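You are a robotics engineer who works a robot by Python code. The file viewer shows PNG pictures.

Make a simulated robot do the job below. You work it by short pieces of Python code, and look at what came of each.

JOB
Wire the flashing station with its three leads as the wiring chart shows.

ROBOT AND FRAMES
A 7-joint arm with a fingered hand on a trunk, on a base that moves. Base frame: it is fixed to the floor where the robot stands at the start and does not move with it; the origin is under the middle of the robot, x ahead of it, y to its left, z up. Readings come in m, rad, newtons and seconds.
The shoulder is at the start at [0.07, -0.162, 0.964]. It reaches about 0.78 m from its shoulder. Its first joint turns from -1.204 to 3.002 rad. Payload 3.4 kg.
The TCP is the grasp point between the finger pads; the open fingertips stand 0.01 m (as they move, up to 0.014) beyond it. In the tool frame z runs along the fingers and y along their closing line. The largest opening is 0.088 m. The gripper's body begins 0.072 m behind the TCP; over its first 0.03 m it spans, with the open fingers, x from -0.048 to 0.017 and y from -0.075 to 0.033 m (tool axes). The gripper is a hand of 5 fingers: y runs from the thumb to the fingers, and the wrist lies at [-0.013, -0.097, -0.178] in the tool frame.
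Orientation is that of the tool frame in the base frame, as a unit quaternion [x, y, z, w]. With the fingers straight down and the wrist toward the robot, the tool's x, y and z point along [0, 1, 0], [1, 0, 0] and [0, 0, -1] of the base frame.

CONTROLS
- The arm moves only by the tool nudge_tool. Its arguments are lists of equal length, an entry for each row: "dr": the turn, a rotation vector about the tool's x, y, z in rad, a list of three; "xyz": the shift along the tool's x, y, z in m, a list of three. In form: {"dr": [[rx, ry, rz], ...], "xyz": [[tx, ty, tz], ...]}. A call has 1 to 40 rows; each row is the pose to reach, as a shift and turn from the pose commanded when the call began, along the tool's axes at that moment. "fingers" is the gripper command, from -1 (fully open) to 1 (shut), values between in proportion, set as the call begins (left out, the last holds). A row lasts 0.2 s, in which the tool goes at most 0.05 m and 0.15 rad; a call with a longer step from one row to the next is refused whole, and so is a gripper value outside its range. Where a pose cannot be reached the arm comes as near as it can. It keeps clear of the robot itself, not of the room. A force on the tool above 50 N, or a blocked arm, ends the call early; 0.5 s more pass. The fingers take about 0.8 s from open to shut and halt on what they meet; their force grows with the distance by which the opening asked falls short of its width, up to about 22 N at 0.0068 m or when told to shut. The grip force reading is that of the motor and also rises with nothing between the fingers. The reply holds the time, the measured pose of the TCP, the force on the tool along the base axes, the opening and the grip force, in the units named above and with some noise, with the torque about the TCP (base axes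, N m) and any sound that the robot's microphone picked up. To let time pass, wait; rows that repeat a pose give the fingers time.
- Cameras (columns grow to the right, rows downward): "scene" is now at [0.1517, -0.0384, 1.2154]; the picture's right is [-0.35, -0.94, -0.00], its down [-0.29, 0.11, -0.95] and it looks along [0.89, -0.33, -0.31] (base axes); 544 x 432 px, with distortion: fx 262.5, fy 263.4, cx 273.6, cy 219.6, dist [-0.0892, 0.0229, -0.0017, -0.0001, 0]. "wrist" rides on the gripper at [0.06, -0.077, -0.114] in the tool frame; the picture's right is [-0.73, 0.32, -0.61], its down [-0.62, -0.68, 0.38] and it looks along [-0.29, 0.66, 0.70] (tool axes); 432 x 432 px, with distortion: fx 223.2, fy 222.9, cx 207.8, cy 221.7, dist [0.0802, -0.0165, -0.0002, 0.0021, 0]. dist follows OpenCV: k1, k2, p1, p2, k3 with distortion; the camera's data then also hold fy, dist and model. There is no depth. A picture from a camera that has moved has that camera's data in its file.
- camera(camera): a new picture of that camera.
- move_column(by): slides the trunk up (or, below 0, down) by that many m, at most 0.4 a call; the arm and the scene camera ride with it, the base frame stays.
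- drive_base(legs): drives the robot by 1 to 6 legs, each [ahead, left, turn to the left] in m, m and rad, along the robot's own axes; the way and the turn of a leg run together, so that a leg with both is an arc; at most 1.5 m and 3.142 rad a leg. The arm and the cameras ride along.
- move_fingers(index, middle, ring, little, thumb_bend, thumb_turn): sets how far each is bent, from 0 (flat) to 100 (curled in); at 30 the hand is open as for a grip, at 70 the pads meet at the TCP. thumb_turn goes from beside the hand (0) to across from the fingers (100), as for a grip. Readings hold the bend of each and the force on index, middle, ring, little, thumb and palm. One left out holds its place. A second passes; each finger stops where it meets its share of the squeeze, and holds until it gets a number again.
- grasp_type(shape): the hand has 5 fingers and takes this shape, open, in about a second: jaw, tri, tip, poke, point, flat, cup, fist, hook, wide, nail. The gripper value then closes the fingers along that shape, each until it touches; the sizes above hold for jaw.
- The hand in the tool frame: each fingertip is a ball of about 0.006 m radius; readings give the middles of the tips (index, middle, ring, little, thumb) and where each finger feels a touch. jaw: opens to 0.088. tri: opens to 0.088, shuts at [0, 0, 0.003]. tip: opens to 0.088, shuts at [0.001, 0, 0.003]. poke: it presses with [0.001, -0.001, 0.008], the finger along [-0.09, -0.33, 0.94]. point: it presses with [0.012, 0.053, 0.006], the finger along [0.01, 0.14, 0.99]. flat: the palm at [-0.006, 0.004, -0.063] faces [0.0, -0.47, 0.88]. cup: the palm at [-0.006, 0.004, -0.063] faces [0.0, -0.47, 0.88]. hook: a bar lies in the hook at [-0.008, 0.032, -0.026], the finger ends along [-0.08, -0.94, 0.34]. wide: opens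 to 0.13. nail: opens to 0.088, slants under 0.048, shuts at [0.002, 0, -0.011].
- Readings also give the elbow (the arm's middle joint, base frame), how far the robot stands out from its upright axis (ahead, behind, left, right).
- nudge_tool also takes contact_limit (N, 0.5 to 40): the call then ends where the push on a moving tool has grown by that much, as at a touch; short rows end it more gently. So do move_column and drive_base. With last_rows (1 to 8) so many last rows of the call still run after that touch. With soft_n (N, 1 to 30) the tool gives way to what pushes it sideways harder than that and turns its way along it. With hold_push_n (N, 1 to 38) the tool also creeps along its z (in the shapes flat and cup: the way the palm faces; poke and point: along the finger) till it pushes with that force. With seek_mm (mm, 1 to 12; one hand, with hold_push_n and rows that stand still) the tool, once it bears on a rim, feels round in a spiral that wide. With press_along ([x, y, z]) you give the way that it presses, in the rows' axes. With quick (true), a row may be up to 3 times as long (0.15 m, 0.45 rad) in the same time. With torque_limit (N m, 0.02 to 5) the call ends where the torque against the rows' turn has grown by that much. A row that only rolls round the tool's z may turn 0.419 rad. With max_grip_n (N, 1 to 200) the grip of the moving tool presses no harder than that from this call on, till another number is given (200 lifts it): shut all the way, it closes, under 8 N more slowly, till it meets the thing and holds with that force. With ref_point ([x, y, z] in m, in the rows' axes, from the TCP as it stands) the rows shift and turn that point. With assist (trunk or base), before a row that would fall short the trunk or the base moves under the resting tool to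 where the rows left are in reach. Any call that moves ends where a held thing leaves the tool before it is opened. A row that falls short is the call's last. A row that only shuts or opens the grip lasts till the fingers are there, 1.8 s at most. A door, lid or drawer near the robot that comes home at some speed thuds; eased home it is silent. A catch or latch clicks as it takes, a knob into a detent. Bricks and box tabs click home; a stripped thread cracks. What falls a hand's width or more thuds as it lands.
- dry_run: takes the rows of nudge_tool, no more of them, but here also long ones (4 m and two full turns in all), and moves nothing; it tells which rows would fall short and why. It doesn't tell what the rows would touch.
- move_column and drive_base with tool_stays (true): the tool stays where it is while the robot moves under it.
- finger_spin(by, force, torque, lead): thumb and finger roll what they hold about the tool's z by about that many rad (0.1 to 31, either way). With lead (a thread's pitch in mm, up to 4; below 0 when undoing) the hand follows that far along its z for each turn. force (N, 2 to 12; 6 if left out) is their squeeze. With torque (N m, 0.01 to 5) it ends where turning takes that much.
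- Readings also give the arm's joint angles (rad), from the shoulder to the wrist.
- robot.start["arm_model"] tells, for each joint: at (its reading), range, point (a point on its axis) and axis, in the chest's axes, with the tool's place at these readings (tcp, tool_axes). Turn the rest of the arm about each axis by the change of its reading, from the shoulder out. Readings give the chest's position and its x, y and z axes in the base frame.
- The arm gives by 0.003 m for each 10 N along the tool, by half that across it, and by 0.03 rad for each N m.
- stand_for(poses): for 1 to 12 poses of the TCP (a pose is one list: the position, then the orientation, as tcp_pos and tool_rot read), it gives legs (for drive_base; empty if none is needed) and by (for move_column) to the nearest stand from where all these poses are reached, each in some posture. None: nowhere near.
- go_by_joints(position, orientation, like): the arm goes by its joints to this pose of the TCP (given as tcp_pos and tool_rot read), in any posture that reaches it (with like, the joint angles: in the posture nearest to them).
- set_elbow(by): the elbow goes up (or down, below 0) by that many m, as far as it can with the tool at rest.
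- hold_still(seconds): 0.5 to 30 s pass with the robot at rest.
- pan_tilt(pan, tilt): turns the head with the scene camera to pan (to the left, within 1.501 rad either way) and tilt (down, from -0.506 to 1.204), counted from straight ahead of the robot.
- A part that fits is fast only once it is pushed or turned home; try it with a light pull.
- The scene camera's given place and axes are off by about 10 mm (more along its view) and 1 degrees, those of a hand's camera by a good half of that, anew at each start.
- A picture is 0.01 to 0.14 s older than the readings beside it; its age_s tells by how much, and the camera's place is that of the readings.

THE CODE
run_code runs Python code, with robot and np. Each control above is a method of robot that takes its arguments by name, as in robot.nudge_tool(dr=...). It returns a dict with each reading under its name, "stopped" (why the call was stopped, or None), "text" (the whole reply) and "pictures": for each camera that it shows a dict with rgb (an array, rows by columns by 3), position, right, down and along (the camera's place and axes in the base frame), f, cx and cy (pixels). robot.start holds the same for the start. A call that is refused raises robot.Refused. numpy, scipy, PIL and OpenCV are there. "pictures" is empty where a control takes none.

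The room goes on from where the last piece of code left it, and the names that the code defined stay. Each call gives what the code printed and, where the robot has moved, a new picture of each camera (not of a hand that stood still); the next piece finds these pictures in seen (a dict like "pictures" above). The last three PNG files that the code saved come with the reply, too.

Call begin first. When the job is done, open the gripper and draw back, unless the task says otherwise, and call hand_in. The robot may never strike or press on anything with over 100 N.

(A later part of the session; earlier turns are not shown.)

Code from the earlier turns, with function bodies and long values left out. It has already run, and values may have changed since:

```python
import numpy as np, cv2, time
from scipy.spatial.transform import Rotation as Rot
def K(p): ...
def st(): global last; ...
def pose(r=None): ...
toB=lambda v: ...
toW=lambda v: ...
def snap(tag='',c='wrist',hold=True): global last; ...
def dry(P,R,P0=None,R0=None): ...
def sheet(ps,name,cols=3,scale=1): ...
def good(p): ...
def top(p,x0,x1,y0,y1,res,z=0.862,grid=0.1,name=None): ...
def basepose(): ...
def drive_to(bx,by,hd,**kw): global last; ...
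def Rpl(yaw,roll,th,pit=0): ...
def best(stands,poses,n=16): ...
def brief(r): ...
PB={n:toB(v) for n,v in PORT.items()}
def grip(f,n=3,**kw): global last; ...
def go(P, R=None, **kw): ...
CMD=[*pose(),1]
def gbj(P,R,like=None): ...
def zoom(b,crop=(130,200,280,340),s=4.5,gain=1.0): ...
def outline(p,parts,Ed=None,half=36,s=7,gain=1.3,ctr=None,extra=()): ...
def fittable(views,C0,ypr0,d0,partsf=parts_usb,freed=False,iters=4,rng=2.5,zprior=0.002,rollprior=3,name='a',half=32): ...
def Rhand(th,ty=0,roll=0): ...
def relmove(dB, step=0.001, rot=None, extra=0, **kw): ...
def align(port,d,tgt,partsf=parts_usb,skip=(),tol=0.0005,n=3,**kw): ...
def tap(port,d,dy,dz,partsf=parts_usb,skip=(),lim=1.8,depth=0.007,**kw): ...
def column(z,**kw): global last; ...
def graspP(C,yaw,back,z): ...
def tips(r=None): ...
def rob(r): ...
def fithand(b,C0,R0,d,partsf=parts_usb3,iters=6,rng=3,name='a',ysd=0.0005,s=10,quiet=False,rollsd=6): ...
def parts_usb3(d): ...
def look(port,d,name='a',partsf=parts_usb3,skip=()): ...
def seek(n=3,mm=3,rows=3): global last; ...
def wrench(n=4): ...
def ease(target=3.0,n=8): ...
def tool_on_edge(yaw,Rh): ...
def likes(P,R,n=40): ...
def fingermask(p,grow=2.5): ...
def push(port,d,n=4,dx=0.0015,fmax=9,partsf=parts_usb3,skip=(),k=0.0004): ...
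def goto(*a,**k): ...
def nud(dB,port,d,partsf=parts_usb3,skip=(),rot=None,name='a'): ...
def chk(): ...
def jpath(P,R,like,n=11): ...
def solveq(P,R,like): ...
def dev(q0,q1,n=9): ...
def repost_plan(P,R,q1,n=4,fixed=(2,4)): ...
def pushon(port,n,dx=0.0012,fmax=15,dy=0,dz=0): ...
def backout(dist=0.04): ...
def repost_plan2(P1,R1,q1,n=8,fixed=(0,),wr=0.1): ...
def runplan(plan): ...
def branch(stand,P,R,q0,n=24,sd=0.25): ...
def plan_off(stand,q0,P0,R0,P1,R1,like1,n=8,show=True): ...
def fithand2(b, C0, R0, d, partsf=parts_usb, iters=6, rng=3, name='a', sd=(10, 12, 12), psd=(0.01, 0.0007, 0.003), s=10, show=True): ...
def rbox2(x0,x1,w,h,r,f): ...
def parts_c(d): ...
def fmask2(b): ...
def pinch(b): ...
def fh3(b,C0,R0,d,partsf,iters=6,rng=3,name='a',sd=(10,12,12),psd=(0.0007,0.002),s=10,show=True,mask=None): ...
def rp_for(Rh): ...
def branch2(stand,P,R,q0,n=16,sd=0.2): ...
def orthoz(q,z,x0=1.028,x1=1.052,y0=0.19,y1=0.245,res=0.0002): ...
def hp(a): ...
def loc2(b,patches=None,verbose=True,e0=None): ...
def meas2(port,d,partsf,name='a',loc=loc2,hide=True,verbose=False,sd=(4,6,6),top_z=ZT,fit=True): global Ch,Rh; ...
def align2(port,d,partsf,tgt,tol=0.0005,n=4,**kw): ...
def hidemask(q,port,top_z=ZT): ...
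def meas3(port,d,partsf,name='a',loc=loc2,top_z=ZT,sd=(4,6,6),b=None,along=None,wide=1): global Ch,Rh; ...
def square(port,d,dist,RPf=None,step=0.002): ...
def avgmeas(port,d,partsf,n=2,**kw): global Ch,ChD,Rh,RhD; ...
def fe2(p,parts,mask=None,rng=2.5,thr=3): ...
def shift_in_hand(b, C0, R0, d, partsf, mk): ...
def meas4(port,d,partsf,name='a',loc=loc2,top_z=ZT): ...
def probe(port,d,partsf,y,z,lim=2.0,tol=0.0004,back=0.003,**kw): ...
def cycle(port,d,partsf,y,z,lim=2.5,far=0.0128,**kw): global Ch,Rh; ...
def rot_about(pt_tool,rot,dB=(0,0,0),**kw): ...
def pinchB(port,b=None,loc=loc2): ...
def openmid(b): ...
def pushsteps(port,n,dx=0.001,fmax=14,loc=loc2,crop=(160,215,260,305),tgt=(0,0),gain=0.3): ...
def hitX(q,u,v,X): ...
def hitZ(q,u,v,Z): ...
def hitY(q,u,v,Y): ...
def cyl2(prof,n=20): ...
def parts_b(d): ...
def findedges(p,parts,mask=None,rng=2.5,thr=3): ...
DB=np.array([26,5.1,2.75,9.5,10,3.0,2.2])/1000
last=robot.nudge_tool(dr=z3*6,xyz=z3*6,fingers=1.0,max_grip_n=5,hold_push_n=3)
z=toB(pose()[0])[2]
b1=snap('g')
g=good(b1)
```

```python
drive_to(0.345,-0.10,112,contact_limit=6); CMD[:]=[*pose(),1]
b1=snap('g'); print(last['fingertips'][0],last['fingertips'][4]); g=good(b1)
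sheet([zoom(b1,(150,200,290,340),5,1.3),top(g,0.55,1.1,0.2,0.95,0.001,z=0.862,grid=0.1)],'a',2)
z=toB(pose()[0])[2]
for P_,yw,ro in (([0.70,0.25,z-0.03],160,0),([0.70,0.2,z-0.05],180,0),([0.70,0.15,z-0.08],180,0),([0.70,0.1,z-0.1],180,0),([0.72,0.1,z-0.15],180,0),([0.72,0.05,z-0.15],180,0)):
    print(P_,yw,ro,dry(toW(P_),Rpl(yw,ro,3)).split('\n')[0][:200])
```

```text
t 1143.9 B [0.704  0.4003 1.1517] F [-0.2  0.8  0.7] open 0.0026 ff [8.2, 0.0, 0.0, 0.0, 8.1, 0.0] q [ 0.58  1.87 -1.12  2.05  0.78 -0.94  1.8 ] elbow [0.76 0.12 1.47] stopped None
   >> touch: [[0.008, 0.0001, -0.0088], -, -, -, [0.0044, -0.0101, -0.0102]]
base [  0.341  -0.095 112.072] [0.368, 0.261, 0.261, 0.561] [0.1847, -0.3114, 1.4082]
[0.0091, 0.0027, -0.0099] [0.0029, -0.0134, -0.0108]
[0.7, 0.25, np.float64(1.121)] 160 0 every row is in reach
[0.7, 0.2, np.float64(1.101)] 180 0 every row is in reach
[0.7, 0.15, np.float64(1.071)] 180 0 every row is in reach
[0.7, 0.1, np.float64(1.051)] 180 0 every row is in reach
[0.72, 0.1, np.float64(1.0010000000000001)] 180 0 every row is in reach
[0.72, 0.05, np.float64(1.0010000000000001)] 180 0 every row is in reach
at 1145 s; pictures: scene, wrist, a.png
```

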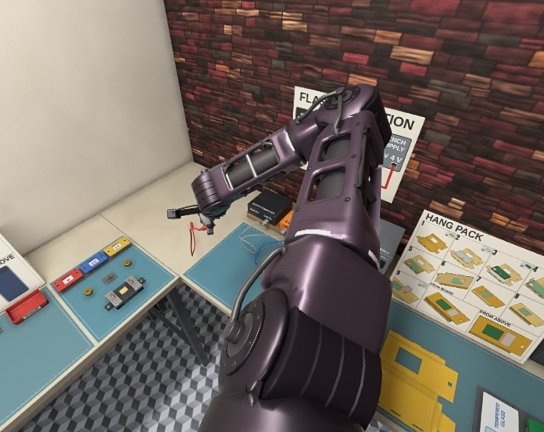

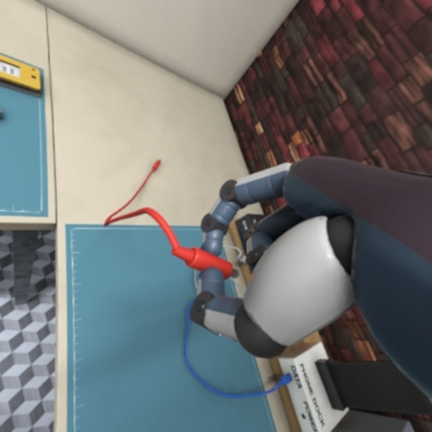

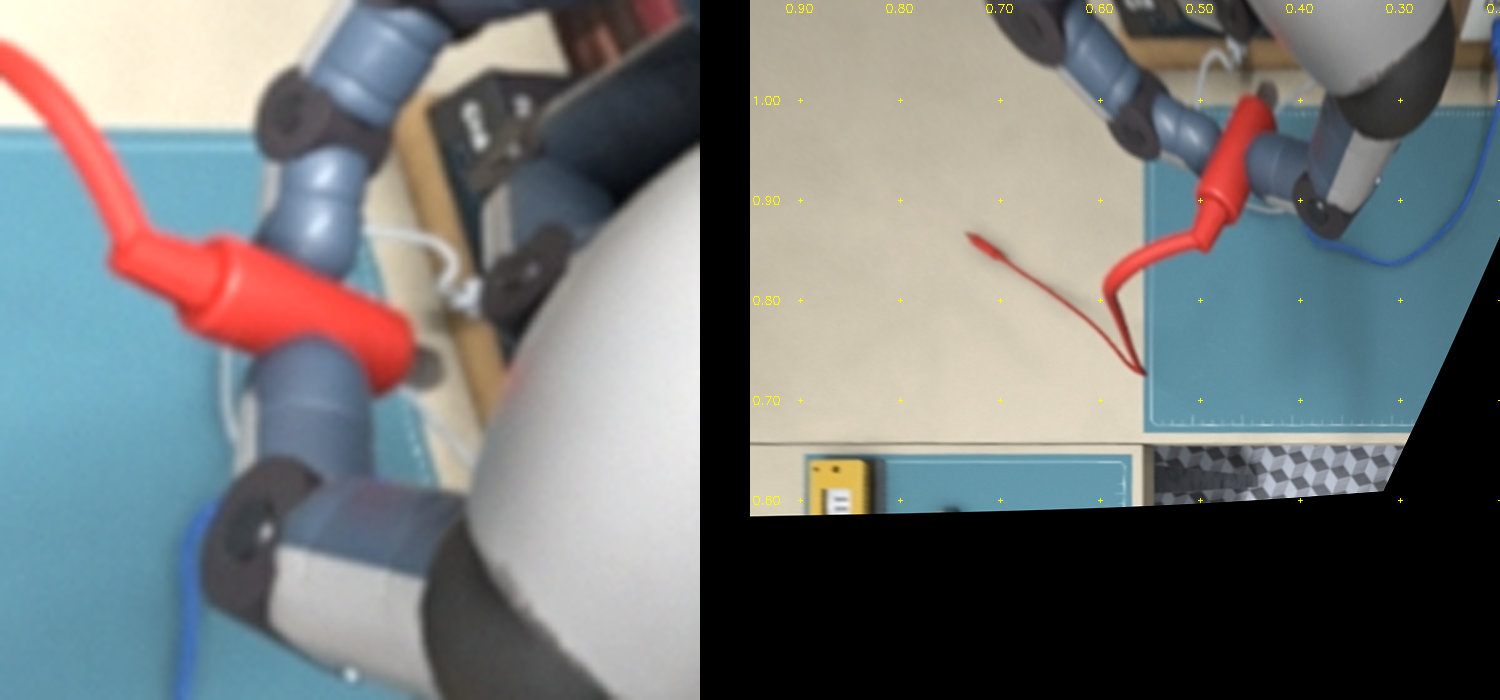

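```python
go(np.array([0.70,0.25,1.13]),Rpl(160,0,3),step=0.005,astep=0.02,quiet=True,contact_limit=3); brief(last)
b1=snap('g'); g=good(b1); i1=top(g,0.55,1.1,0.1,0.85,0.0012,z=0.862,grid=0.1)
if not last['stopped']:
    go(np.array([0.70,0.10,1.09]),Rpl(178,0,3),step=0.005,astep=0.02,quiet=True,contact_limit=3); brief(last)
b2=snap('g'); g=good(b2); print(last['fingertips'][0],last['fingertips'][4])
sheet([i1,top(g,0.55,1.1,0.1,0.85,0.0012,z=0.862,grid=0.1)],'a',2)
```

```text
t 1151.2 B [0.699  0.2485 1.1291] F [-0.3  0.6  0.1] open 0.0026 ff [8.2, 0.1, 0.1, 0.0, 7.9, 0.0] q [ 0.79  2.21 -1.79  2.39  0.05 -0.58  2.03] elbow [0.76 0.02 1.52] stopped None
   >> touch: [[0.0086, 0.0001, -0.0096], -, -, -, [0.0039, -0.0098, -0.0104]]
t 1158.6 B [0.6987 0.0999 1.0905] F [-0.1  0.8  0.1] open 0.0025 ff [7.9, 0.1, 0.0, 0.1, 7.9, 0.0] q [ 1.1   2.56 -2.4   2.32 -1.11 -0.19  2.39] elbow [ 0.73 -0.11  1.5 ] stopped None
   >> touch: [[0.0081, -0.0006, -0.0091], -, -, -, [0.0041, -0.0095, -0.0098]]
[0.0091, 0.0027, -0.0099] [0.0029, -0.0134, -0.0108]
at 1159 s; pictures: scene, wrist, a.png
```

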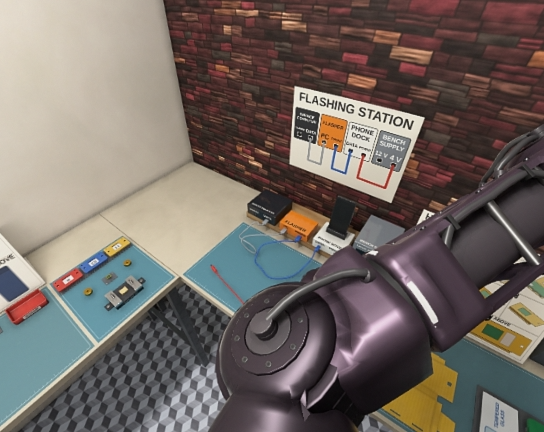

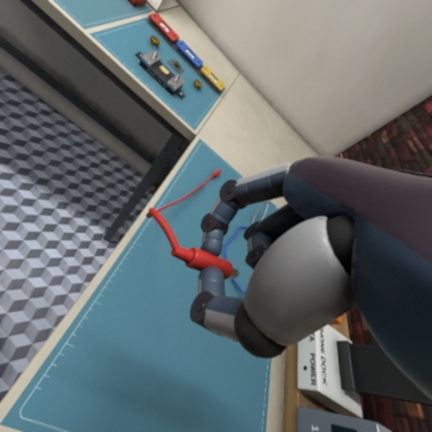

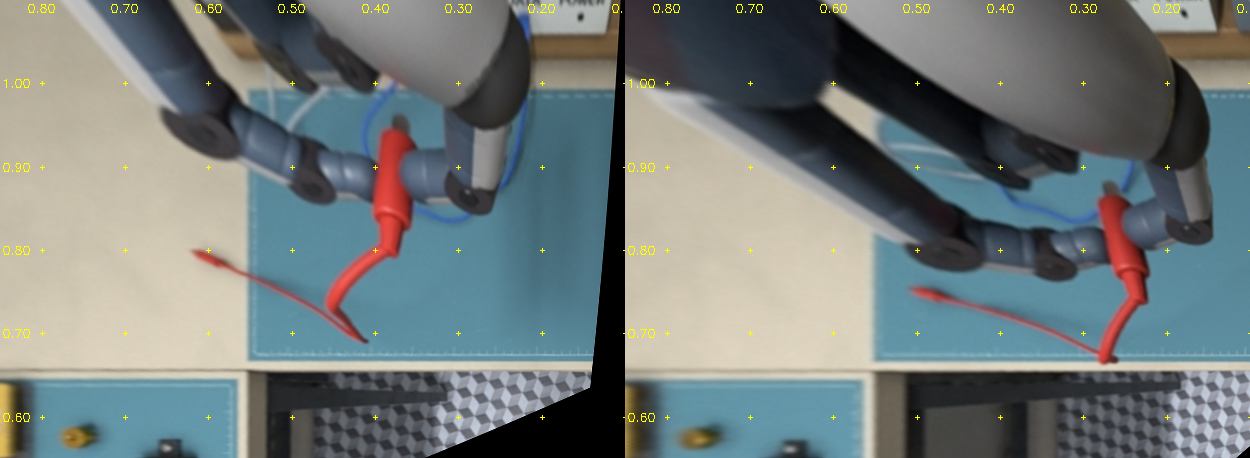

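```python
stands=[(bx,by,hd,cz) for bx in (0.35,) for by in (-0.1,0.05,0.16,0.265) for hd in (70,90,112) for cz in (1.1,1.2,1.3)]
pv=PB['v4']+[-0.018,0,0]
poses=[(np.array([0.84,0.07,0.86]),Rpl(0,0,40)),(np.array([0.84,0.07,0.86]),Rpl(-20,0,40)),(pv,Rpl(0,0,40)),(pv,Rpl(0,15,40)),(pv,Rpl(0,30,40)),(pv,Rpl(0,30,30))]
m,Q=best(stands,poses,n=12)
for s_,mm,q in zip(stands,m,Q):
    if mm[3]>0.1: print(s_,np.round(mm,2),np.round(q[3],2))
```

```text
(0.35, -0.1, 70, 1.1) [-1.    0.01  0.21  0.45  0.45  0.47] [ 1.97  0.14  2.12  1.81  0.7   0.24 -1.26]
(0.35, -0.1, 70, 1.3) [-1.    0.    0.4   0.41  0.39  0.46] [ 1.02  0.01  1.8   1.45  1.76  0.65 -1.42]
(0.35, -0.1, 90, 1.1) [0.25 0.24 0.61 0.67 0.33 0.31] [ 1.62  0.48  1.75  1.85  1.66  0.65 -2.05]
(0.35, -0.1, 90, 1.2) [ 0.   -1.    0.42  0.58  0.57  0.54] [-0.26  1.99 -1.07  1.73 -1.93  0.78  0.73]
(0.35, -0.1, 90, 1.3) [0.03 0.34 0.2  0.59 0.82 0.83] [ 0.76  0.33  1.9   1.49 -1.08 -0.83  1.6 ]
(0.35, -0.1, 112, 1.1) [0.27 0.49 0.43 0.47 0.38 0.49] [-0.56  2.1  -1.8   1.72 -1.97 -0.14  1.15]
(0.35, -0.1, 112, 1.2) [0.41 0.43 0.72 0.69 0.32 0.6 ] [-0.37  1.88 -1.73  1.6   1.1  -0.13 -1.94]
(0.35, -0.1, 112, 1.3) [0.33 0.34 0.82 0.73 0.16 0.73] [-0.14  1.59 -1.84  1.35 -1.91  0.26  1.08]
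(0.35, 0.05, 70, 1.1) [0.04 0.21 0.32 0.36 0.37 0.37] [ 0.12  2.2  -1.08  1.98 -2.02  0.93  0.43]
(0.35, 0.05, 70, 1.2) [-1.    0.22  0.35  0.54  0.58  0.58] [-0.21  1.97 -0.96  1.86  0.9  -0.88 -2.43]
(0.35, 0.05, 70, 1.3) [-1.    0.01  0.14  0.43  0.76  0.62] [-0.43  1.62 -0.67  1.62 -2.41  0.98  0.68]
(0.35, 0.05, 90, 1.1) [0.01 0.19 0.32 0.29 0.34 0.51] [-0.18  2.28 -1.69  1.9   0.71 -0.25 -1.99]
(0.35, 0.05, 90, 1.2) [0.26 0.31 0.62 0.58 0.59 0.54] [-0.21  1.99 -1.62  1.79  0.56 -0.42 -1.78]
(0.35, 0.05, 90, 1.3) [0.27 0.29 0.63 0.8  0.87 0.27] [ 0.04  1.68 -1.76  1.55  0.64 -0.53 -1.89]
(0.35, 0.05, 112, 1.1) [0.13 0.29 0.47 0.71 0.35 0.2 ] [ 2.25  1.43  1.15  1.67 -1.15 -0.7   0.46]
(0.35, 0.05, 112, 1.3) [0.57 0.75 0.65 0.64 0.54 0.7 ] [-0.52  1.36 -1.92  1.3  -0.55 -0.31 -0.09]
(0.35, 0.16, 70, 1.1) [-1.    0.1   0.57  0.29  0.24  0.25] [ 0.57  2.28 -1.56  1.92 -2.17  0.81  0.23]
(0.35, 0.16, 70, 1.2) [0.   0.23 0.51 0.44 0.52 0.52] [ 0.7   2.02 -1.81  1.81 -2.43  0.82  0.48]
(0.35, 0.16, 70, 1.3) [-1.    0.05  0.42  0.37  0.84  0.82] [ 2.53  1.42  2.19  1.57  0.51 -0.61 -2.04]
(0.35, 0.16, 90, 1.1) [0.03 0.15 0.36 0.51 0.34 0.25] [ 1.54  1.17  1.74  1.77 -0.97 -0.91  0.29]
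(0.35, 0.16, 90, 1.2) [0.18 0.37 0.55 0.61 0.16 0.18] [-0.54  1.81 -1.77  1.65 -0.51 -0.44 -0.56]
(0.35, 0.16, 90, 1.3) [0.28 0.44 0.85 0.76 0.71 0.68] [-0.39  1.55 -1.74  1.41 -0.11 -0.4  -0.98]
(0.35, 0.16, 112, 1.1) [0.23 0.29 0.07 0.24 0.29 0.02] [-0.91  1.33 -2.24  1.46 -0.98 -0.99  0.5 ]
(0.35, 0.16, 112, 1.2) [0.45 0.54 0.04 0.7  0.36 0.09] [ 2.16  1.87  1.31  1.33 -0.89 -0.68  0.3 ]
(0.35, 0.16, 112, 1.3) [0.63 0.63 0.55 0.46 0.35 0.33] [-0.7   0.2   2.05  1.05  0.1  -0.96  1.87]
(0.35, 0.265, 70, 1.1) [0.05 0.13 0.33 0.36 0.29 0.42] [-0.12  2.21 -1.77  1.73 -0.32 -0.22 -1.28]
(0.35, 0.265, 70, 1.2) [0.15 0.33 0.64 0.57 0.67 0.59] [ 0.38  1.99 -1.97  1.62  0.33 -0.4  -2.12]
(0.35, 0.265, 70, 1.3) [0.07 0.25 0.74 0.86 0.73 0.73] [-0.11  1.63 -1.7   1.37  0.07 -0.41 -1.6 ]
(0.35, 0.265, 90, 1.1) [0.21 0.26 0.19 0.13 0.25 0.06] [ 0.77  2.43 -2.43  1.5  -2.17  0.15  0.22]
(0.35, 0.265, 90, 1.2) [-1.    0.48  0.6   0.17  0.41  0.34] [-0.98  0.28  1.65  1.38 -2.68  1.14 -1.14]
(0.35, 0.265, 90, 1.3) [0.01 0.42 0.68 0.58 0.31 0.4 ] [-0.58  1.3  -1.91  1.1  -0.66 -0.47 -0.21]
(0.35, 0.265, 112, 1.2) [ 0.5   0.56  0.31  0.31  0.17 -1.  ] [ 2.12  2.25  1.04  0.91 -0.84 -0.8   0.56]
at 1159 s; pictures: none, as the robot has not moved
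```

```python
print(dry(toW([0.78,0.0,1.09]),Rpl(180,0,3))[:200])
go(np.array([0.78,0.0,1.09]),Rpl(180,0,3),step=0.005,astep=0.02,quiet=True,contact_limit=3); brief(last)
b1=snap('g'); g=good(b1); i1=top(g,0.6,1.1,-0.05,0.6,0.001,z=0.862,grid=0.1,name='a')
print(last['fingertips'][0],last['fingertips'][4])
print(dry(toW([0.84,0.07,1.0]),Rpl(175,0,3))[:200])
```

```text
would fall short: row 2, 3 (row 2: joint 3, 7 at its end (1 is at the shoulder); short by 0.036 m and 0.017 rad; the last pose is in reach with the trunk moved by -0.05 m; with assist the robot looks 
would fall short: row 2, 3 (row 2: joint 3, 7 at its end (1 is at the shoulder); short by 0.036 m and 0.017 rad; the last pose is in reach with the trunk moved by -0.05 m; with assist the robot looks for a place from which the rows are in reach)
fingertips at the last pose, as now bent (base frame): [[0.557, -0.533, 1.1], [0.567, -0.549, 1.138], [0.575, -0.56, 1.143], [0.582, -0.568, 1.147], [0.55, -0.549, 1.101]]
Traceback (most recent call last):
  File "code245", line 2, in <module>
    go(np.array([0.78,0.0,1.09]),Rpl(180,0,3),step=0.005,astep=0.02,quiet=True,contact_limit=3); brief(last)
    ~~^^^^^^^^^^^^^^^^^^^^^^^^^^^^^^^^^^^^^^^^^^^^^^^^^^^^^^^^^^^^^^^^^^^^^^^^^^^^^^^^^^^^^^^^^
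  File "code40", line 9, in go
    if not t.startswith('every'): print(t); raise RuntimeError('not in reach')
                                            ^^^^^^^^^^^^^^^^^^^^^^^^^^^^^^^^^^
RuntimeError: not in reach
at 1159 s; pictures: scene, wrist
```

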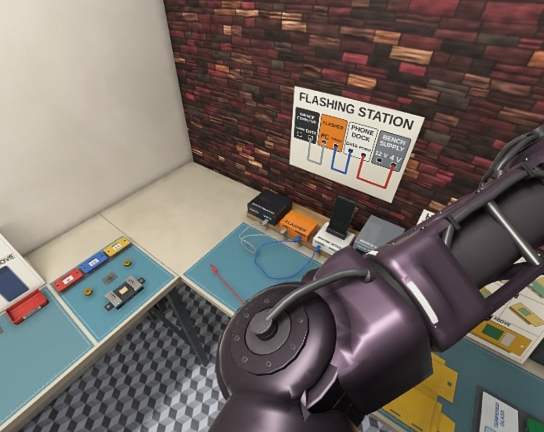

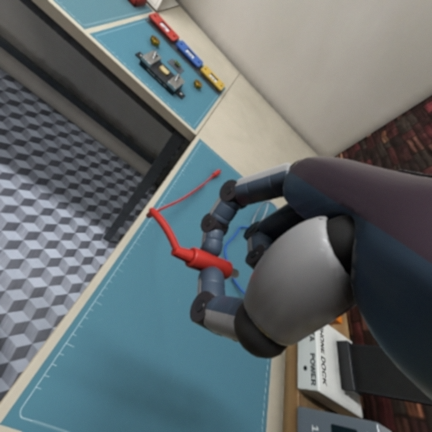

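```python
bx,by,hd=basepose()
drive_to(bx,by,94,contact_limit=5); CMD[:]=[*pose(),1]
b1=snap('g'); g=good(b1); i1=top(g,0.6,1.1,-0.05,0.6,0.001,z=0.862,grid=0.1,name='a')
print(last['fingertips'][0],last['fingertips'][4])
for P_,yw in (([0.84,0.07,1.05],175),([0.84,0.07,1.0],175),([0.84,0.10,1.05],170),([0.82,0.10,1.08],170)):
    print(P_,yw,dry(toW(P_),Rpl(yw,0,3)).split('\n')[0][:200])
```

```text
t 1162.1 B [ 0.7415 -0.0189  1.0898] F [ 0.8 -0.5 -0.1] open 0.0025 ff [8.1, 0.0, 0.1, 0.0, 7.8, 0.0] q [ 1.1   2.56 -2.4   2.32 -1.11 -0.19  2.38] elbow [ 0.7  -0.23  1.5 ] stopped None
   >> touch: [[0.0082, 0.0005, -0.0097], -, -, -, [0.0045, -0.0094, -0.01]]
base [ 0.345 -0.098 93.852] [0.261, 0.261, 0.261, 0.46] [0.1824, -0.3125, 1.4087]
[0.0091, 0.0027, -0.0099] [0.0029, -0.0134, -0.0108]
[0.84, 0.07, 1.05] 175 every row is in reach
[0.84, 0.07, 1.0] 175 every row is in reach
[0.84, 0.1, 1.05] 170 every row is in reach
[0.82, 0.1, 1.08] 170 every row is in reach
at 1163 s; pictures: scene, wrist, a.png
```

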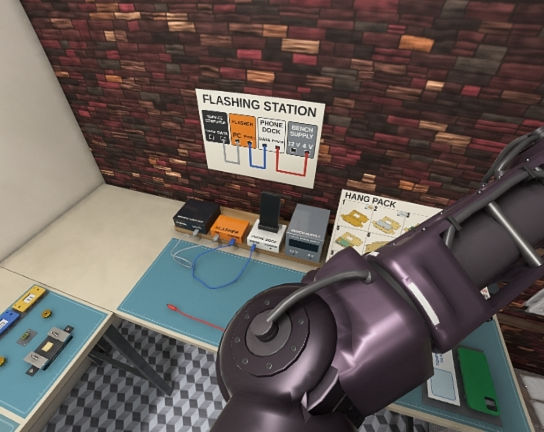

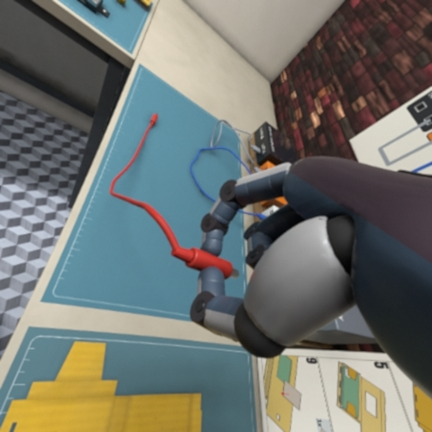

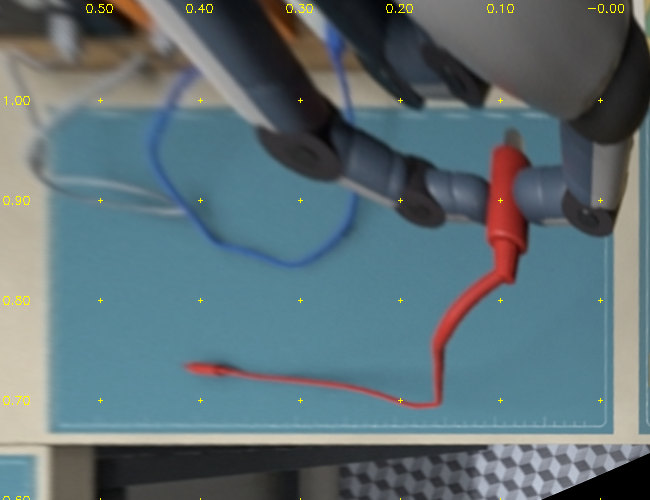

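```python
go(np.array([0.87,0.08,1.06]),Rpl(170,0,3),step=0.008,astep=0.025,quiet=True); brief(last)
column(1.25,contact_limit=3)
b1=snap('g'); 
th=200; 
Rrev=Rhand(0)@Rot.from_euler('y',180,degrees=True).as_matrix()
outs=[]
for pit in (0,15,30):
  for yw in (0,-15,15):
    R0=Rot.from_euler('yz',[pit,yw],degrees=True).as_matrix()@Rrev
    try: outs.append(fh3(b1,pinch(b1)+R0[:,0]*0.0145,R0,DB,parts_b,name=None,show=False))
    except Exception as e: print(e)
Cx,Rx,sc=max(outs,key=lambda o:o[2]); fh3(b1,Cx,Rx,DB,parts_b)
P,R=pose(); print(toB(P+R@Cx),toB(R@Rx[:,0]))
```

```text
t 1167.2 B [0.8723 0.0807 1.0597] F [0.4 0.8 0.1] open 0.0025 ff [7.9, 0.0, 0.0, 0.0, 7.6, 0.1] q [ 1.52  2.3  -2.22  1.76 -1.04  0.33  2.34] elbow [ 0.76 -0.19  1.41] stopped None
   >> touch: [[0.0081, 0.0, -0.009], -, -, -, [0.0036, -0.0091, -0.0098]]
t 1178.0 B [0.8724 0.0806 0.8973] F [-0.1  0.6  0.1] open 0.0025 ff [7.7, 0.1, 0.0, 0.1, 7.8, 0.1] q [ 1.52  2.3  -2.21  1.76 -1.04  0.33  2.35] elbow [ 0.76 -0.19  1.24] stopped None
   >> touch: [[0.0082, -0.0011, -0.0092], -, -, -, [0.0038, -0.01, -0.0102]]
chest 1.2486
C [-5.7 -2.7 -9.9] th 172.5 ty 19.8 wide [0.16 0.07 0.99] pinch [-11.7   1.3   1.7] sd [0.6 0.5 0.7 7.5 1.4 0.6] rms 0.54 n 53 score 38.1
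[0.878  0.0771 0.9068] [ 0.9676  0.1779 -0.1789]
at 1179 s; pictures: scene, wrist, a.png
```

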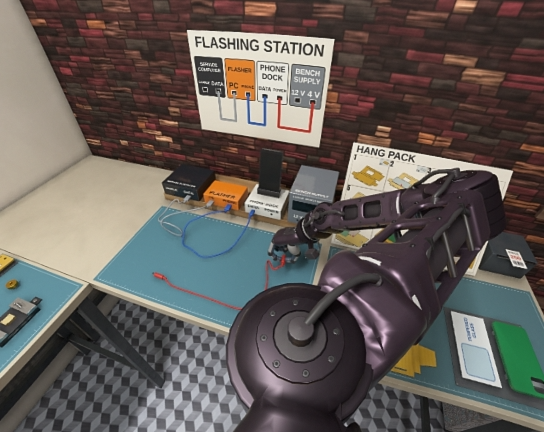

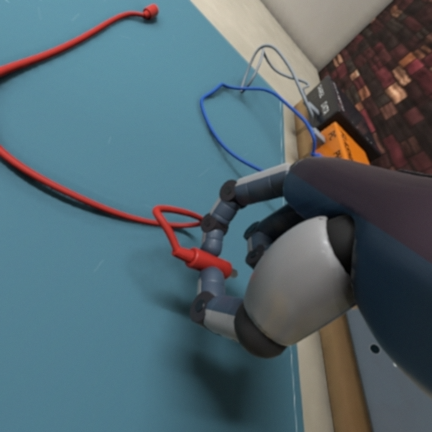

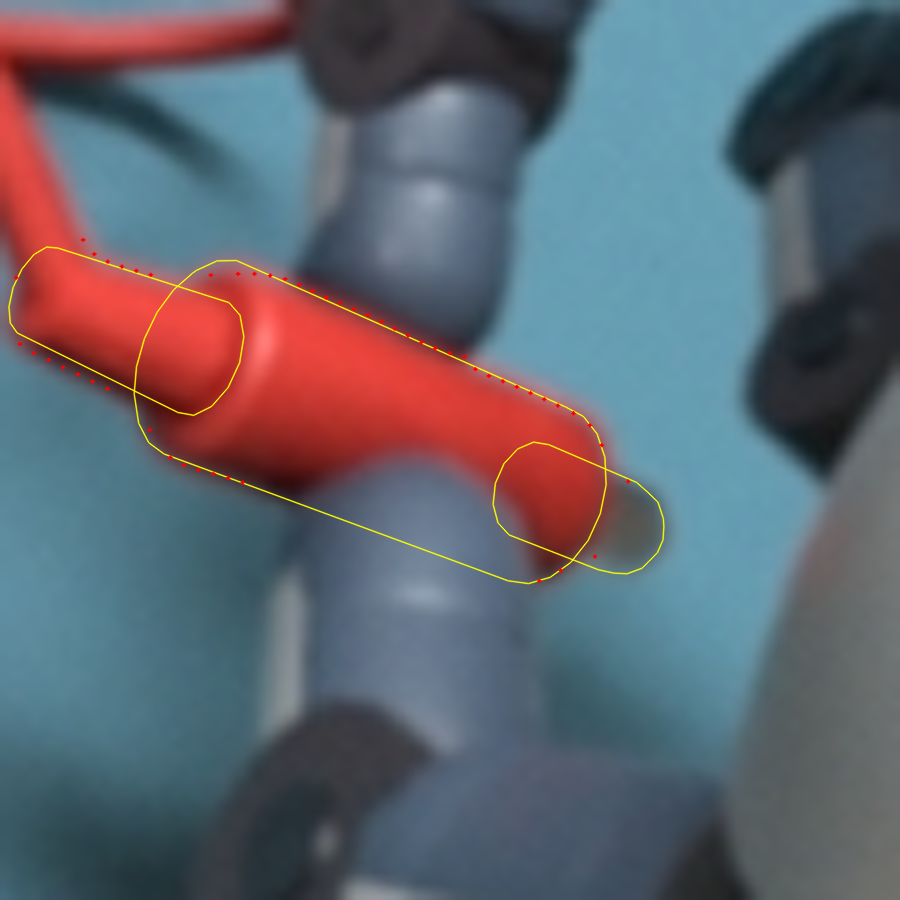

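```python
go(np.array([0.925,0.04,0.885]),Rpl(160,0,3),step=0.005,astep=0.02,quiet=True,contact_limit=3); brief(last)
b1=snap('g'); g=good(b1); i1=top(g,0.7,1.02,-0.02,0.3,0.0005,z=0.862,grid=0.05,name='a')
```

```text
t 1181.7 B [0.9237 0.0393 0.8845] F [-0.  -0.6 -0.5] open 0.0025 ff [7.8, 0.0, 0.1, 0.0, 7.7, 0.0] q [ 1.63  2.35 -2.24  1.55 -0.95  0.41  2.27] elbow [ 0.75 -0.19  1.22] stopped None
   >> touch: [[0.0081, 0.0004, -0.0089], -, -, -, [0.0037, -0.0103, -0.0103]]
at 1182 s; pictures: scene, wrist, a.png
```

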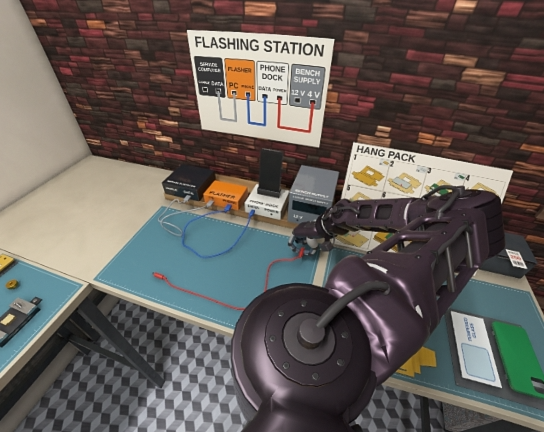

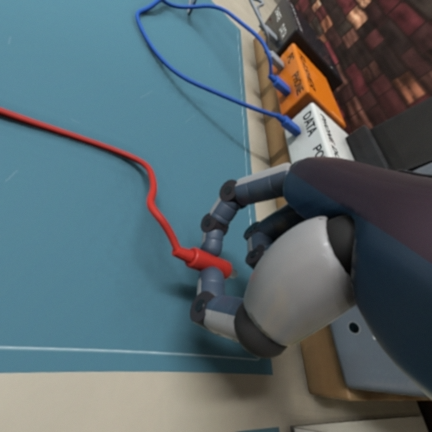

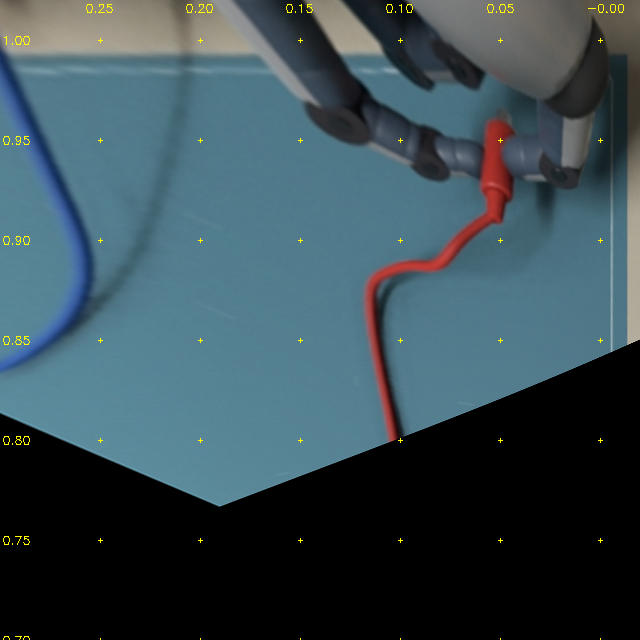

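```python
relmove([0,0,-0.018],step=0.003,quiet=True,contact_limit=2); brief(last)
relmove([0,0,-0.011],step=0.001,quiet=True,contact_limit=2); brief(last)
b1=snap('g')
grip(0.75,3,max_grip_n=200); grip(0.5,3)
b2=snap('g')
relmove([0,0,0.04],step=0.004,quiet=True); 
b3=snap('g')
sheet([zoom(b,(150,200,290,340),3.5,1.3) for b in (b1,b2,b3)],'a',3)
```

```text
t 1184.1 B [0.9247 0.041  0.8671] F [ 0.3 -0.2 -0.1] open 0.0025 ff [7.6, 0.1, 0.1, 0.1, 7.6, 0.1] q [ 1.69  2.34 -2.31  1.51 -0.95  0.4   2.24] elbow [ 0.75 -0.19  1.21] stopped None
   >> touch: [[0.008, -0.0003, -0.0082], -, -, -, [0.004, -0.0104, -0.0104]]
t 1187.3 B [0.9233 0.0394 0.8566] F [-0.1 -0.3  0.8] open 0.0026 ff [8.1, 0.0, 0.0, 0.0, 8.2, 0.1] q [ 1.73  2.34 -2.34  1.48 -0.94  0.4   2.21] elbow [ 0.75 -0.19  1.2 ] stopped stopped in row 12: the force on the tool changed by as much as was asked; the commanded pose now lies on the row's line, as far along as the tool got
   >> touch: [[0.0083, -0.0006, -0.0088], -, -, -, [0.0051, -0.0099, -0.0097]]
   >> stopped in row 12: the force on the tool changed by as much as was asked; the commanded pose now lies on the row's line, as far along as the tool got
t 1189.4 B [0.9233 0.0394 0.8563] F [0.1 0.  0.4] open 0.0121 ff [0.3, 0.0, 0.0, 0.0, 0.2, 0.1] q [ 1.73  2.34 -2.34  1.48 -0.94  0.4   2.21] elbow [ 0.75 -0.19  1.2 ] stopped None
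t 1190.4 B [0.9234 0.0393 0.8562] F [-0. -0.  0.] open 0.0213 ff [0.0, 0.1, 0.0, 0.0, 0.0, 0.0] q [ 1.73  2.34 -2.34  1.48 -0.94  0.4   2.21] elbow [ 0.75 -0.19  1.2 ] stopped None
at 1194 s; pictures: scene, wrist, a.png
```

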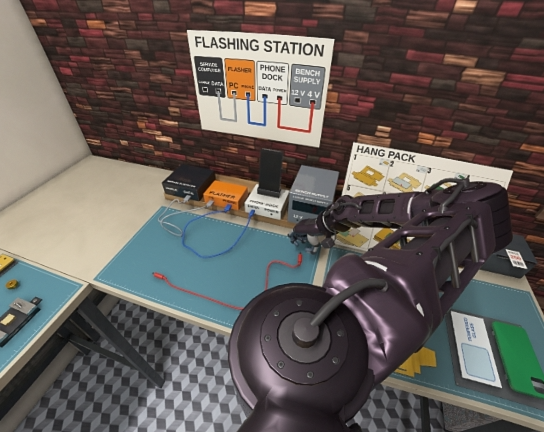

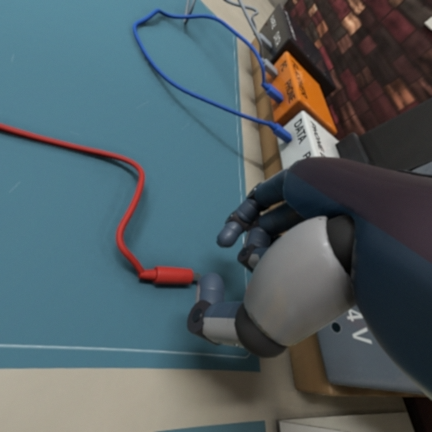

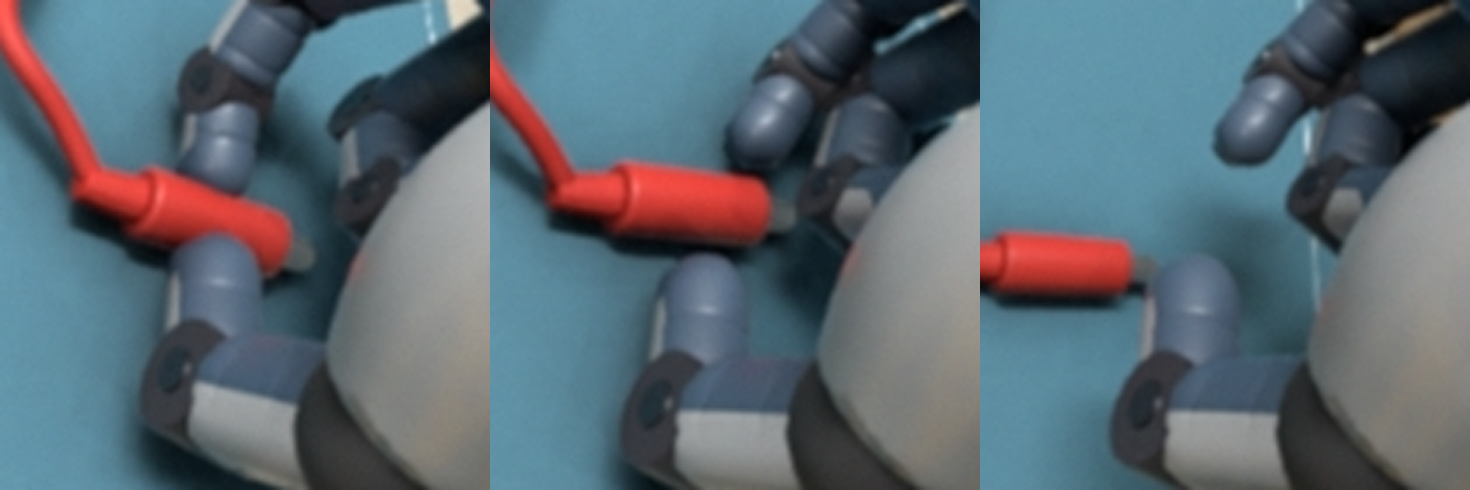

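```python
g=good(b3); print(hitZ(g,193,276,0.8665),hitZ(g,157,275,0.8665))
go(np.array([0.84,0.10,0.98]),Rpl(160,0,3),step=0.02,astep=0.05,quiet=True); brief(last)
column(1.32)
drive_to(0.35,0.05,112); CMD[:]=[*pose(),1]
Pn=np.array([0.86,0.07,1.0]); Rn=Rpl(0,0,40)
L=likes(Pn,Rn,60)
```

```text
[0.9301 0.0407 0.8665] [0.9033 0.0356 0.8665]
t 1196.0 B [0.8399 0.0997 0.9821] F [ 0.4 -0.   0.6] open 0.0213 ff [0.1, 0.1, 0.1, 0.0, 0.0, 0.1] q [ 0.81  2.3  -1.82  2.1  -0.84 -0.04  2.61] elbow [ 0.76 -0.14  1.37] stopped None
t 1197.5 B [0.8404 0.099  1.0517] F [0.1 0.2 0.4] open 0.0213 ff [0.0, 0.1, 0.0, 0.0, 0.1, 0.0] q [ 0.83  2.31 -1.82  2.1  -0.46 -0.02  2.23] elbow [ 0.76 -0.14  1.44] stopped None
chest 1.3183
t 1200.0 B [0.7608 0.3914 1.0526] F [ 0.2 -0.5 -0.6] open 0.0213 ff [0.1, 0.0, 0.1, 0.0, 0.0, 0.1] q [ 0.82  2.31 -1.82  2.11 -0.46 -0.02  2.24] elbow [0.76 0.14 1.44] stopped None
base [  0.355   0.052 111.957] [0.261, 0.261, 0.261, 0.566] [0.2905, -0.2081, 1.3174]
0.35 [ 2.17  1.34  1.94  2.16  0.48 -0.68 -1.2 ] elbow [0.75 0.33 1.33]
0.35 [-0.45  1.78 -1.62  2.16  0.57 -0.74 -1.37] elbow [0.76 0.31 1.35]
0.35 [ 0.17  1.83 -2.12  2.16 -2.5   0.84  1.57] elbow [0.77 0.27 1.37]
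0.25 [ 0.45  0.29  2.32  2.16  2.43  1.07 -2.03] elbow [0.54 0.32 1.05]
0.25 [ 0.45  0.29  2.32  2.16 -0.71 -1.07  1.11] elbow [0.54 0.32 1.05]
at 1200 s; pictures: scene, wrist
```

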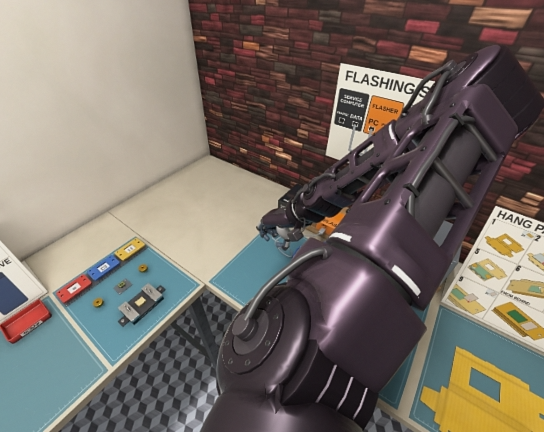

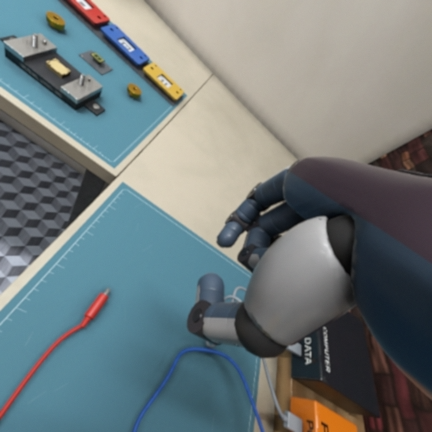

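```python
q1=jpath(Pn,Rn,[-0.45,1.78,-1.62,2.16,0.57,-0.74,-1.37])
for P_,R_ in (([0.915,0.04,0.86],Rpl(11,0,40)),(PB['v4']+[-0.018,0,-0.008],Rpl(0,15,40)),(PB['v4']+[-0.018,0,-0.008],Rpl(0,0,40))):
    print(branch2((0.355,0.052,112,1.317),np.array(P_),R_,q1))
```

```text
end q [-0.45  1.78 -1.62  2.16  0.57 -0.74 -1.37]
[0.759 0.391 1.054] turn 178 elbow [0.76 0.14 1.44] wrist [0.78 0.33 1.19]
[0.771 0.377 1.035] turn 168 elbow [0.76 0.16 1.45] wrist [0.77 0.33 1.17]
[0.785 0.359 1.017] turn 154 elbow [0.76 0.19 1.45] wrist [0.77 0.32 1.16]
[0.801 0.337 1.002] turn 138 elbow [0.76 0.22 1.45] wrist [0.77 0.31 1.15]
[0.815 0.311 0.99 ] turn 121 elbow [0.75 0.24 1.44] wrist [0.77 0.3  1.13]
[0.829 0.281 0.981] turn 103 elbow [0.75 0.26 1.43] wrist [0.77 0.28 1.12]
[0.841 0.247 0.976] turn 84 elbow [0.75 0.28 1.42] wrist [0.77 0.26 1.1 ]
[0.85  0.209 0.974] turn 65 elbow [0.75 0.29 1.4 ] wrist [0.77 0.23 1.09]
[0.857 0.167 0.977] turn 44 elbow [0.75 0.3  1.39] wrist [0.77 0.2  1.09]
[0.86  0.12  0.985] turn 22 elbow [0.75 0.3  1.37] wrist [0.77 0.17 1.09]
[0.86 0.07 1.  ] turn 0 elbow [0.76 0.31 1.35] wrist [0.76 0.13 1.09]
(np.float64(0.686545500119677), array([-0.349 ,  1.2922, -1.7406,  1.5534,  0.4997, -0.7272, -1.4316]), array([0.7625, 0.2454, 1.2138]))
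(np.float64(0.6395994883467536), array([-0.5123,  1.3005, -1.8849,  1.2354, -0.4291, -0.2829, -0.2119]), array([0.7703, 0.229 , 1.227 ]))
(np.float64(0.7178699827019495), array([-0.4314,  1.312 , -1.8478,  1.1953,  1.0432, -0.2308, -1.8342]), array([0.7678, 0.2384, 1.2247]))
at 1200 s; pictures: none, as the robot has not moved
```

```python
r=gbj(toW(Pn),Rn,[float(x) for x in q1]); brief(last)
yaw1=11
go(np.array([0.89,0.045,0.93]),Rpl(yaw1,0,35),step=0.015,astep=0.04,quiet=True,extra=1)
w1=snap('v'); brief(last)
go(np.array([0.885,0.015,0.895]),Rpl(yaw1,0,35),step=0.008,astep=0.04,quiet=True,extra=1,contact_limit=3)
w2=snap('v'); brief(last)
sheet([top(good(w),0.88,0.96,0.0,0.08,0.00015,z=0.8668,grid=0.01) for w in (w1,w2)],'a',2)
```

```text
t 1204.1 B [0.8599 0.0689 1.0001] F [ 0.4  0.4 -0.4] open 0.0213 ff [0.0, 0.1, 0.0, 0.0, 0.0, 0.0] q [-0.53  1.78 -1.57  2.17  0.53 -0.73 -1.33] elbow [0.75 0.31 1.35] stopped None
t 1204.1 B [0.8599 0.0689 1.0001] F [ 0.4  0.4 -0.4] open 0.0213 ff [0.0, 0.1, 0.0, 0.0, 0.0, 0.0] q [-0.53  1.78 -1.57  2.17  0.53 -0.73 -1.33] elbow [0.75 0.31 1.35] stopped None
t 1206.3 B [0.8889 0.046  0.9279] F [-0.3 -0.   0.4] open 0.0213 ff [0.0, 0.0, 0.0, 0.0, 0.1, 0.1] q [-0.55  1.53 -1.6   1.9   0.32 -0.74 -1.33] elbow [0.77 0.27 1.28] stopped None
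t 1209.6 B [0.886  0.0157 0.8949] F [-0.1 -0.1 -0.2] open 0.0213 ff [0.0, 0.0, 0.1, 0.0, 0.1, 0.0] q [-0.56  1.39 -1.6   1.77  0.29 -0.75 -1.3 ] elbow [0.77 0.24 1.25] stopped None
at 1210 s; pictures: scene, wrist, a.png
```

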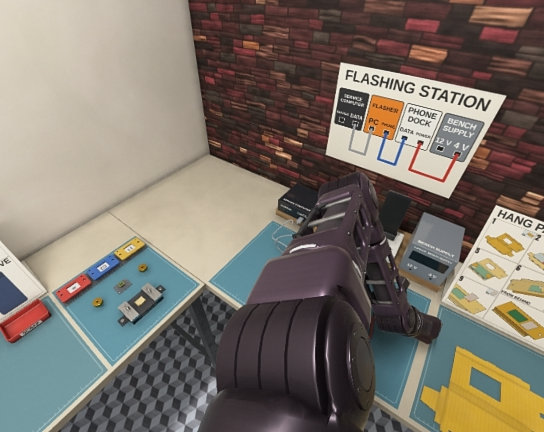

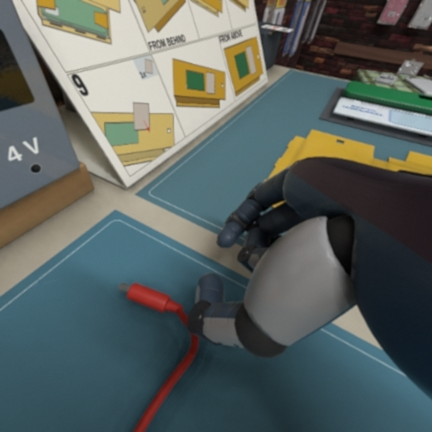

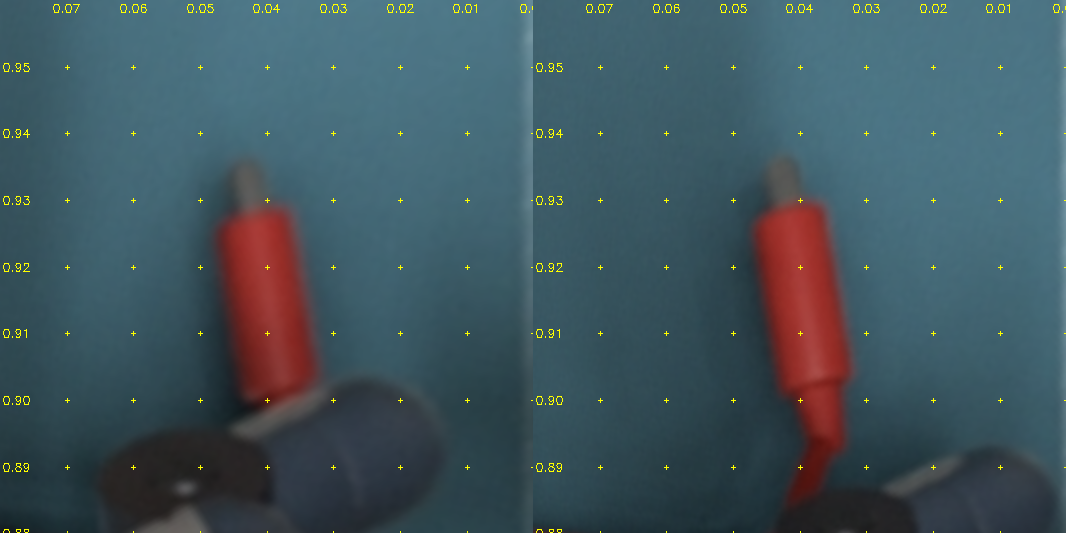

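```python
C1,ypr,DBf=fittable([w1,w2],np.array([0.9282,0.0414,0.8668]),[8.3,0,0],np.array([26,5.1,2.5,9,10,3.2,2.4])/1000,partsf=parts_b,rng=2.0,freed=True,zprior=0.001)
```

```text
C [0.9272 0.0418 0.8666] ypr [ 9.6296 -0.8239 -0.3254] dims [26.0321  5.2933  2.1378  8.9658 10.0275  3.2686  2.7561] off [-0.2  0.3  0.1 -0.2]
at 1210 s; pictures: a.png
```

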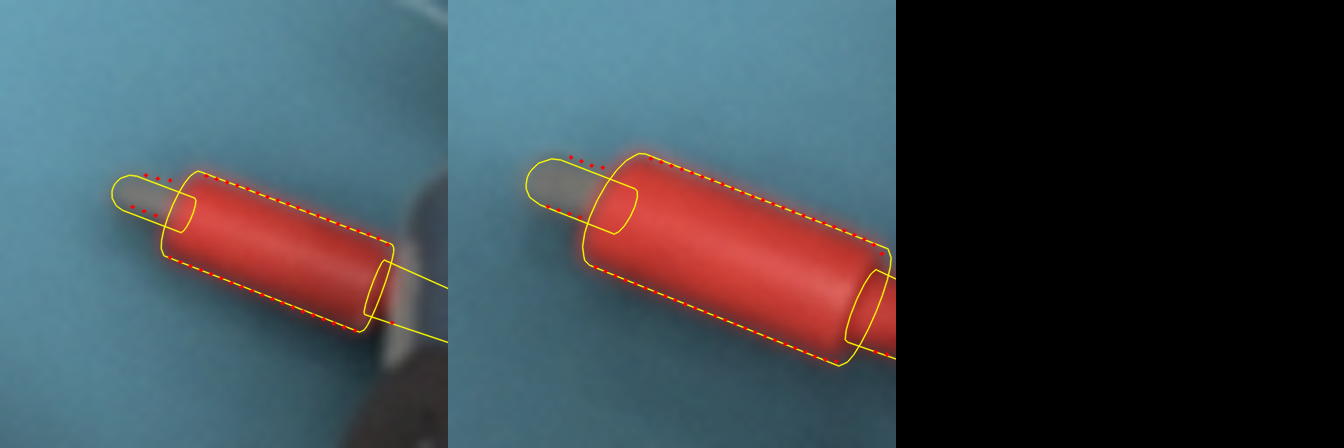

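```python
DB=np.array([26,5.3,2.5,9.2,10,3.25,2.7])/1000
C1=np.array([0.9280,0.0417,0.8667]); yaw1=9
mid=np.array([0.0022,-0.003,-0.011])
grip(0.45,3)
Rg=Rpl(yaw1,0,38); Pg=graspP(C1,yaw1,0.0155,0.8675)-toB(Rg@mid)
go(Pg+[0,0,0.03],Rg,step=0.006,astep=0.04,extra=1,quiet=True,contact_limit=3)
go(Pg+[0,0,0.008],Rg,step=0.003,extra=1,quiet=True,contact_limit=2)
b=snap('pick'); brief(last); P,R=pose()
ft=np.array(last['fingertips']); print(np.round(toB(P+ft@R.T),4))
g=good(b)
Rp=Rot.from_euler('z',yaw1,degrees=True).as_matrix()
parts=[toW(C1+X@Rp.T) for X in parts_b(DB)]
sheet([outline(g,parts,None,half=50,s=7),top(g,0.875,0.945,0.005,0.075,0.0001,z=0.8667,grid=0.01)],'a',2)
```

```text
t 1210.4 B [0.886  0.0155 0.8949] F [-0.  -0.1  0.1] open 0.0229 ff [0.0, 0.1, 0.1, 0.0, 0.0, 0.0] q [-0.56  1.39 -1.6   1.77  0.29 -0.75 -1.3 ] elbow [0.77 0.24 1.25] stopped None
t 1215.2 B [0.9177 0.0386 0.8662] F [-0.2  0.3 -0.2] open 0.0229 ff [0.1, 0.1, 0.0, 0.0, 0.0, 0.0] q [-0.49  1.34 -1.59  1.57  0.52 -0.67 -1.49] elbow [0.76 0.25 1.23] stopped None
[[0.9161 0.0205 0.875 ]
 [0.886  0.0365 0.8925]
 [0.8733 0.038  0.8901]
 [0.8615 0.0369 0.8882]
 [0.9086 0.0554 0.877 ]]
at 1215 s; pictures: scene, wrist, a.png
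```

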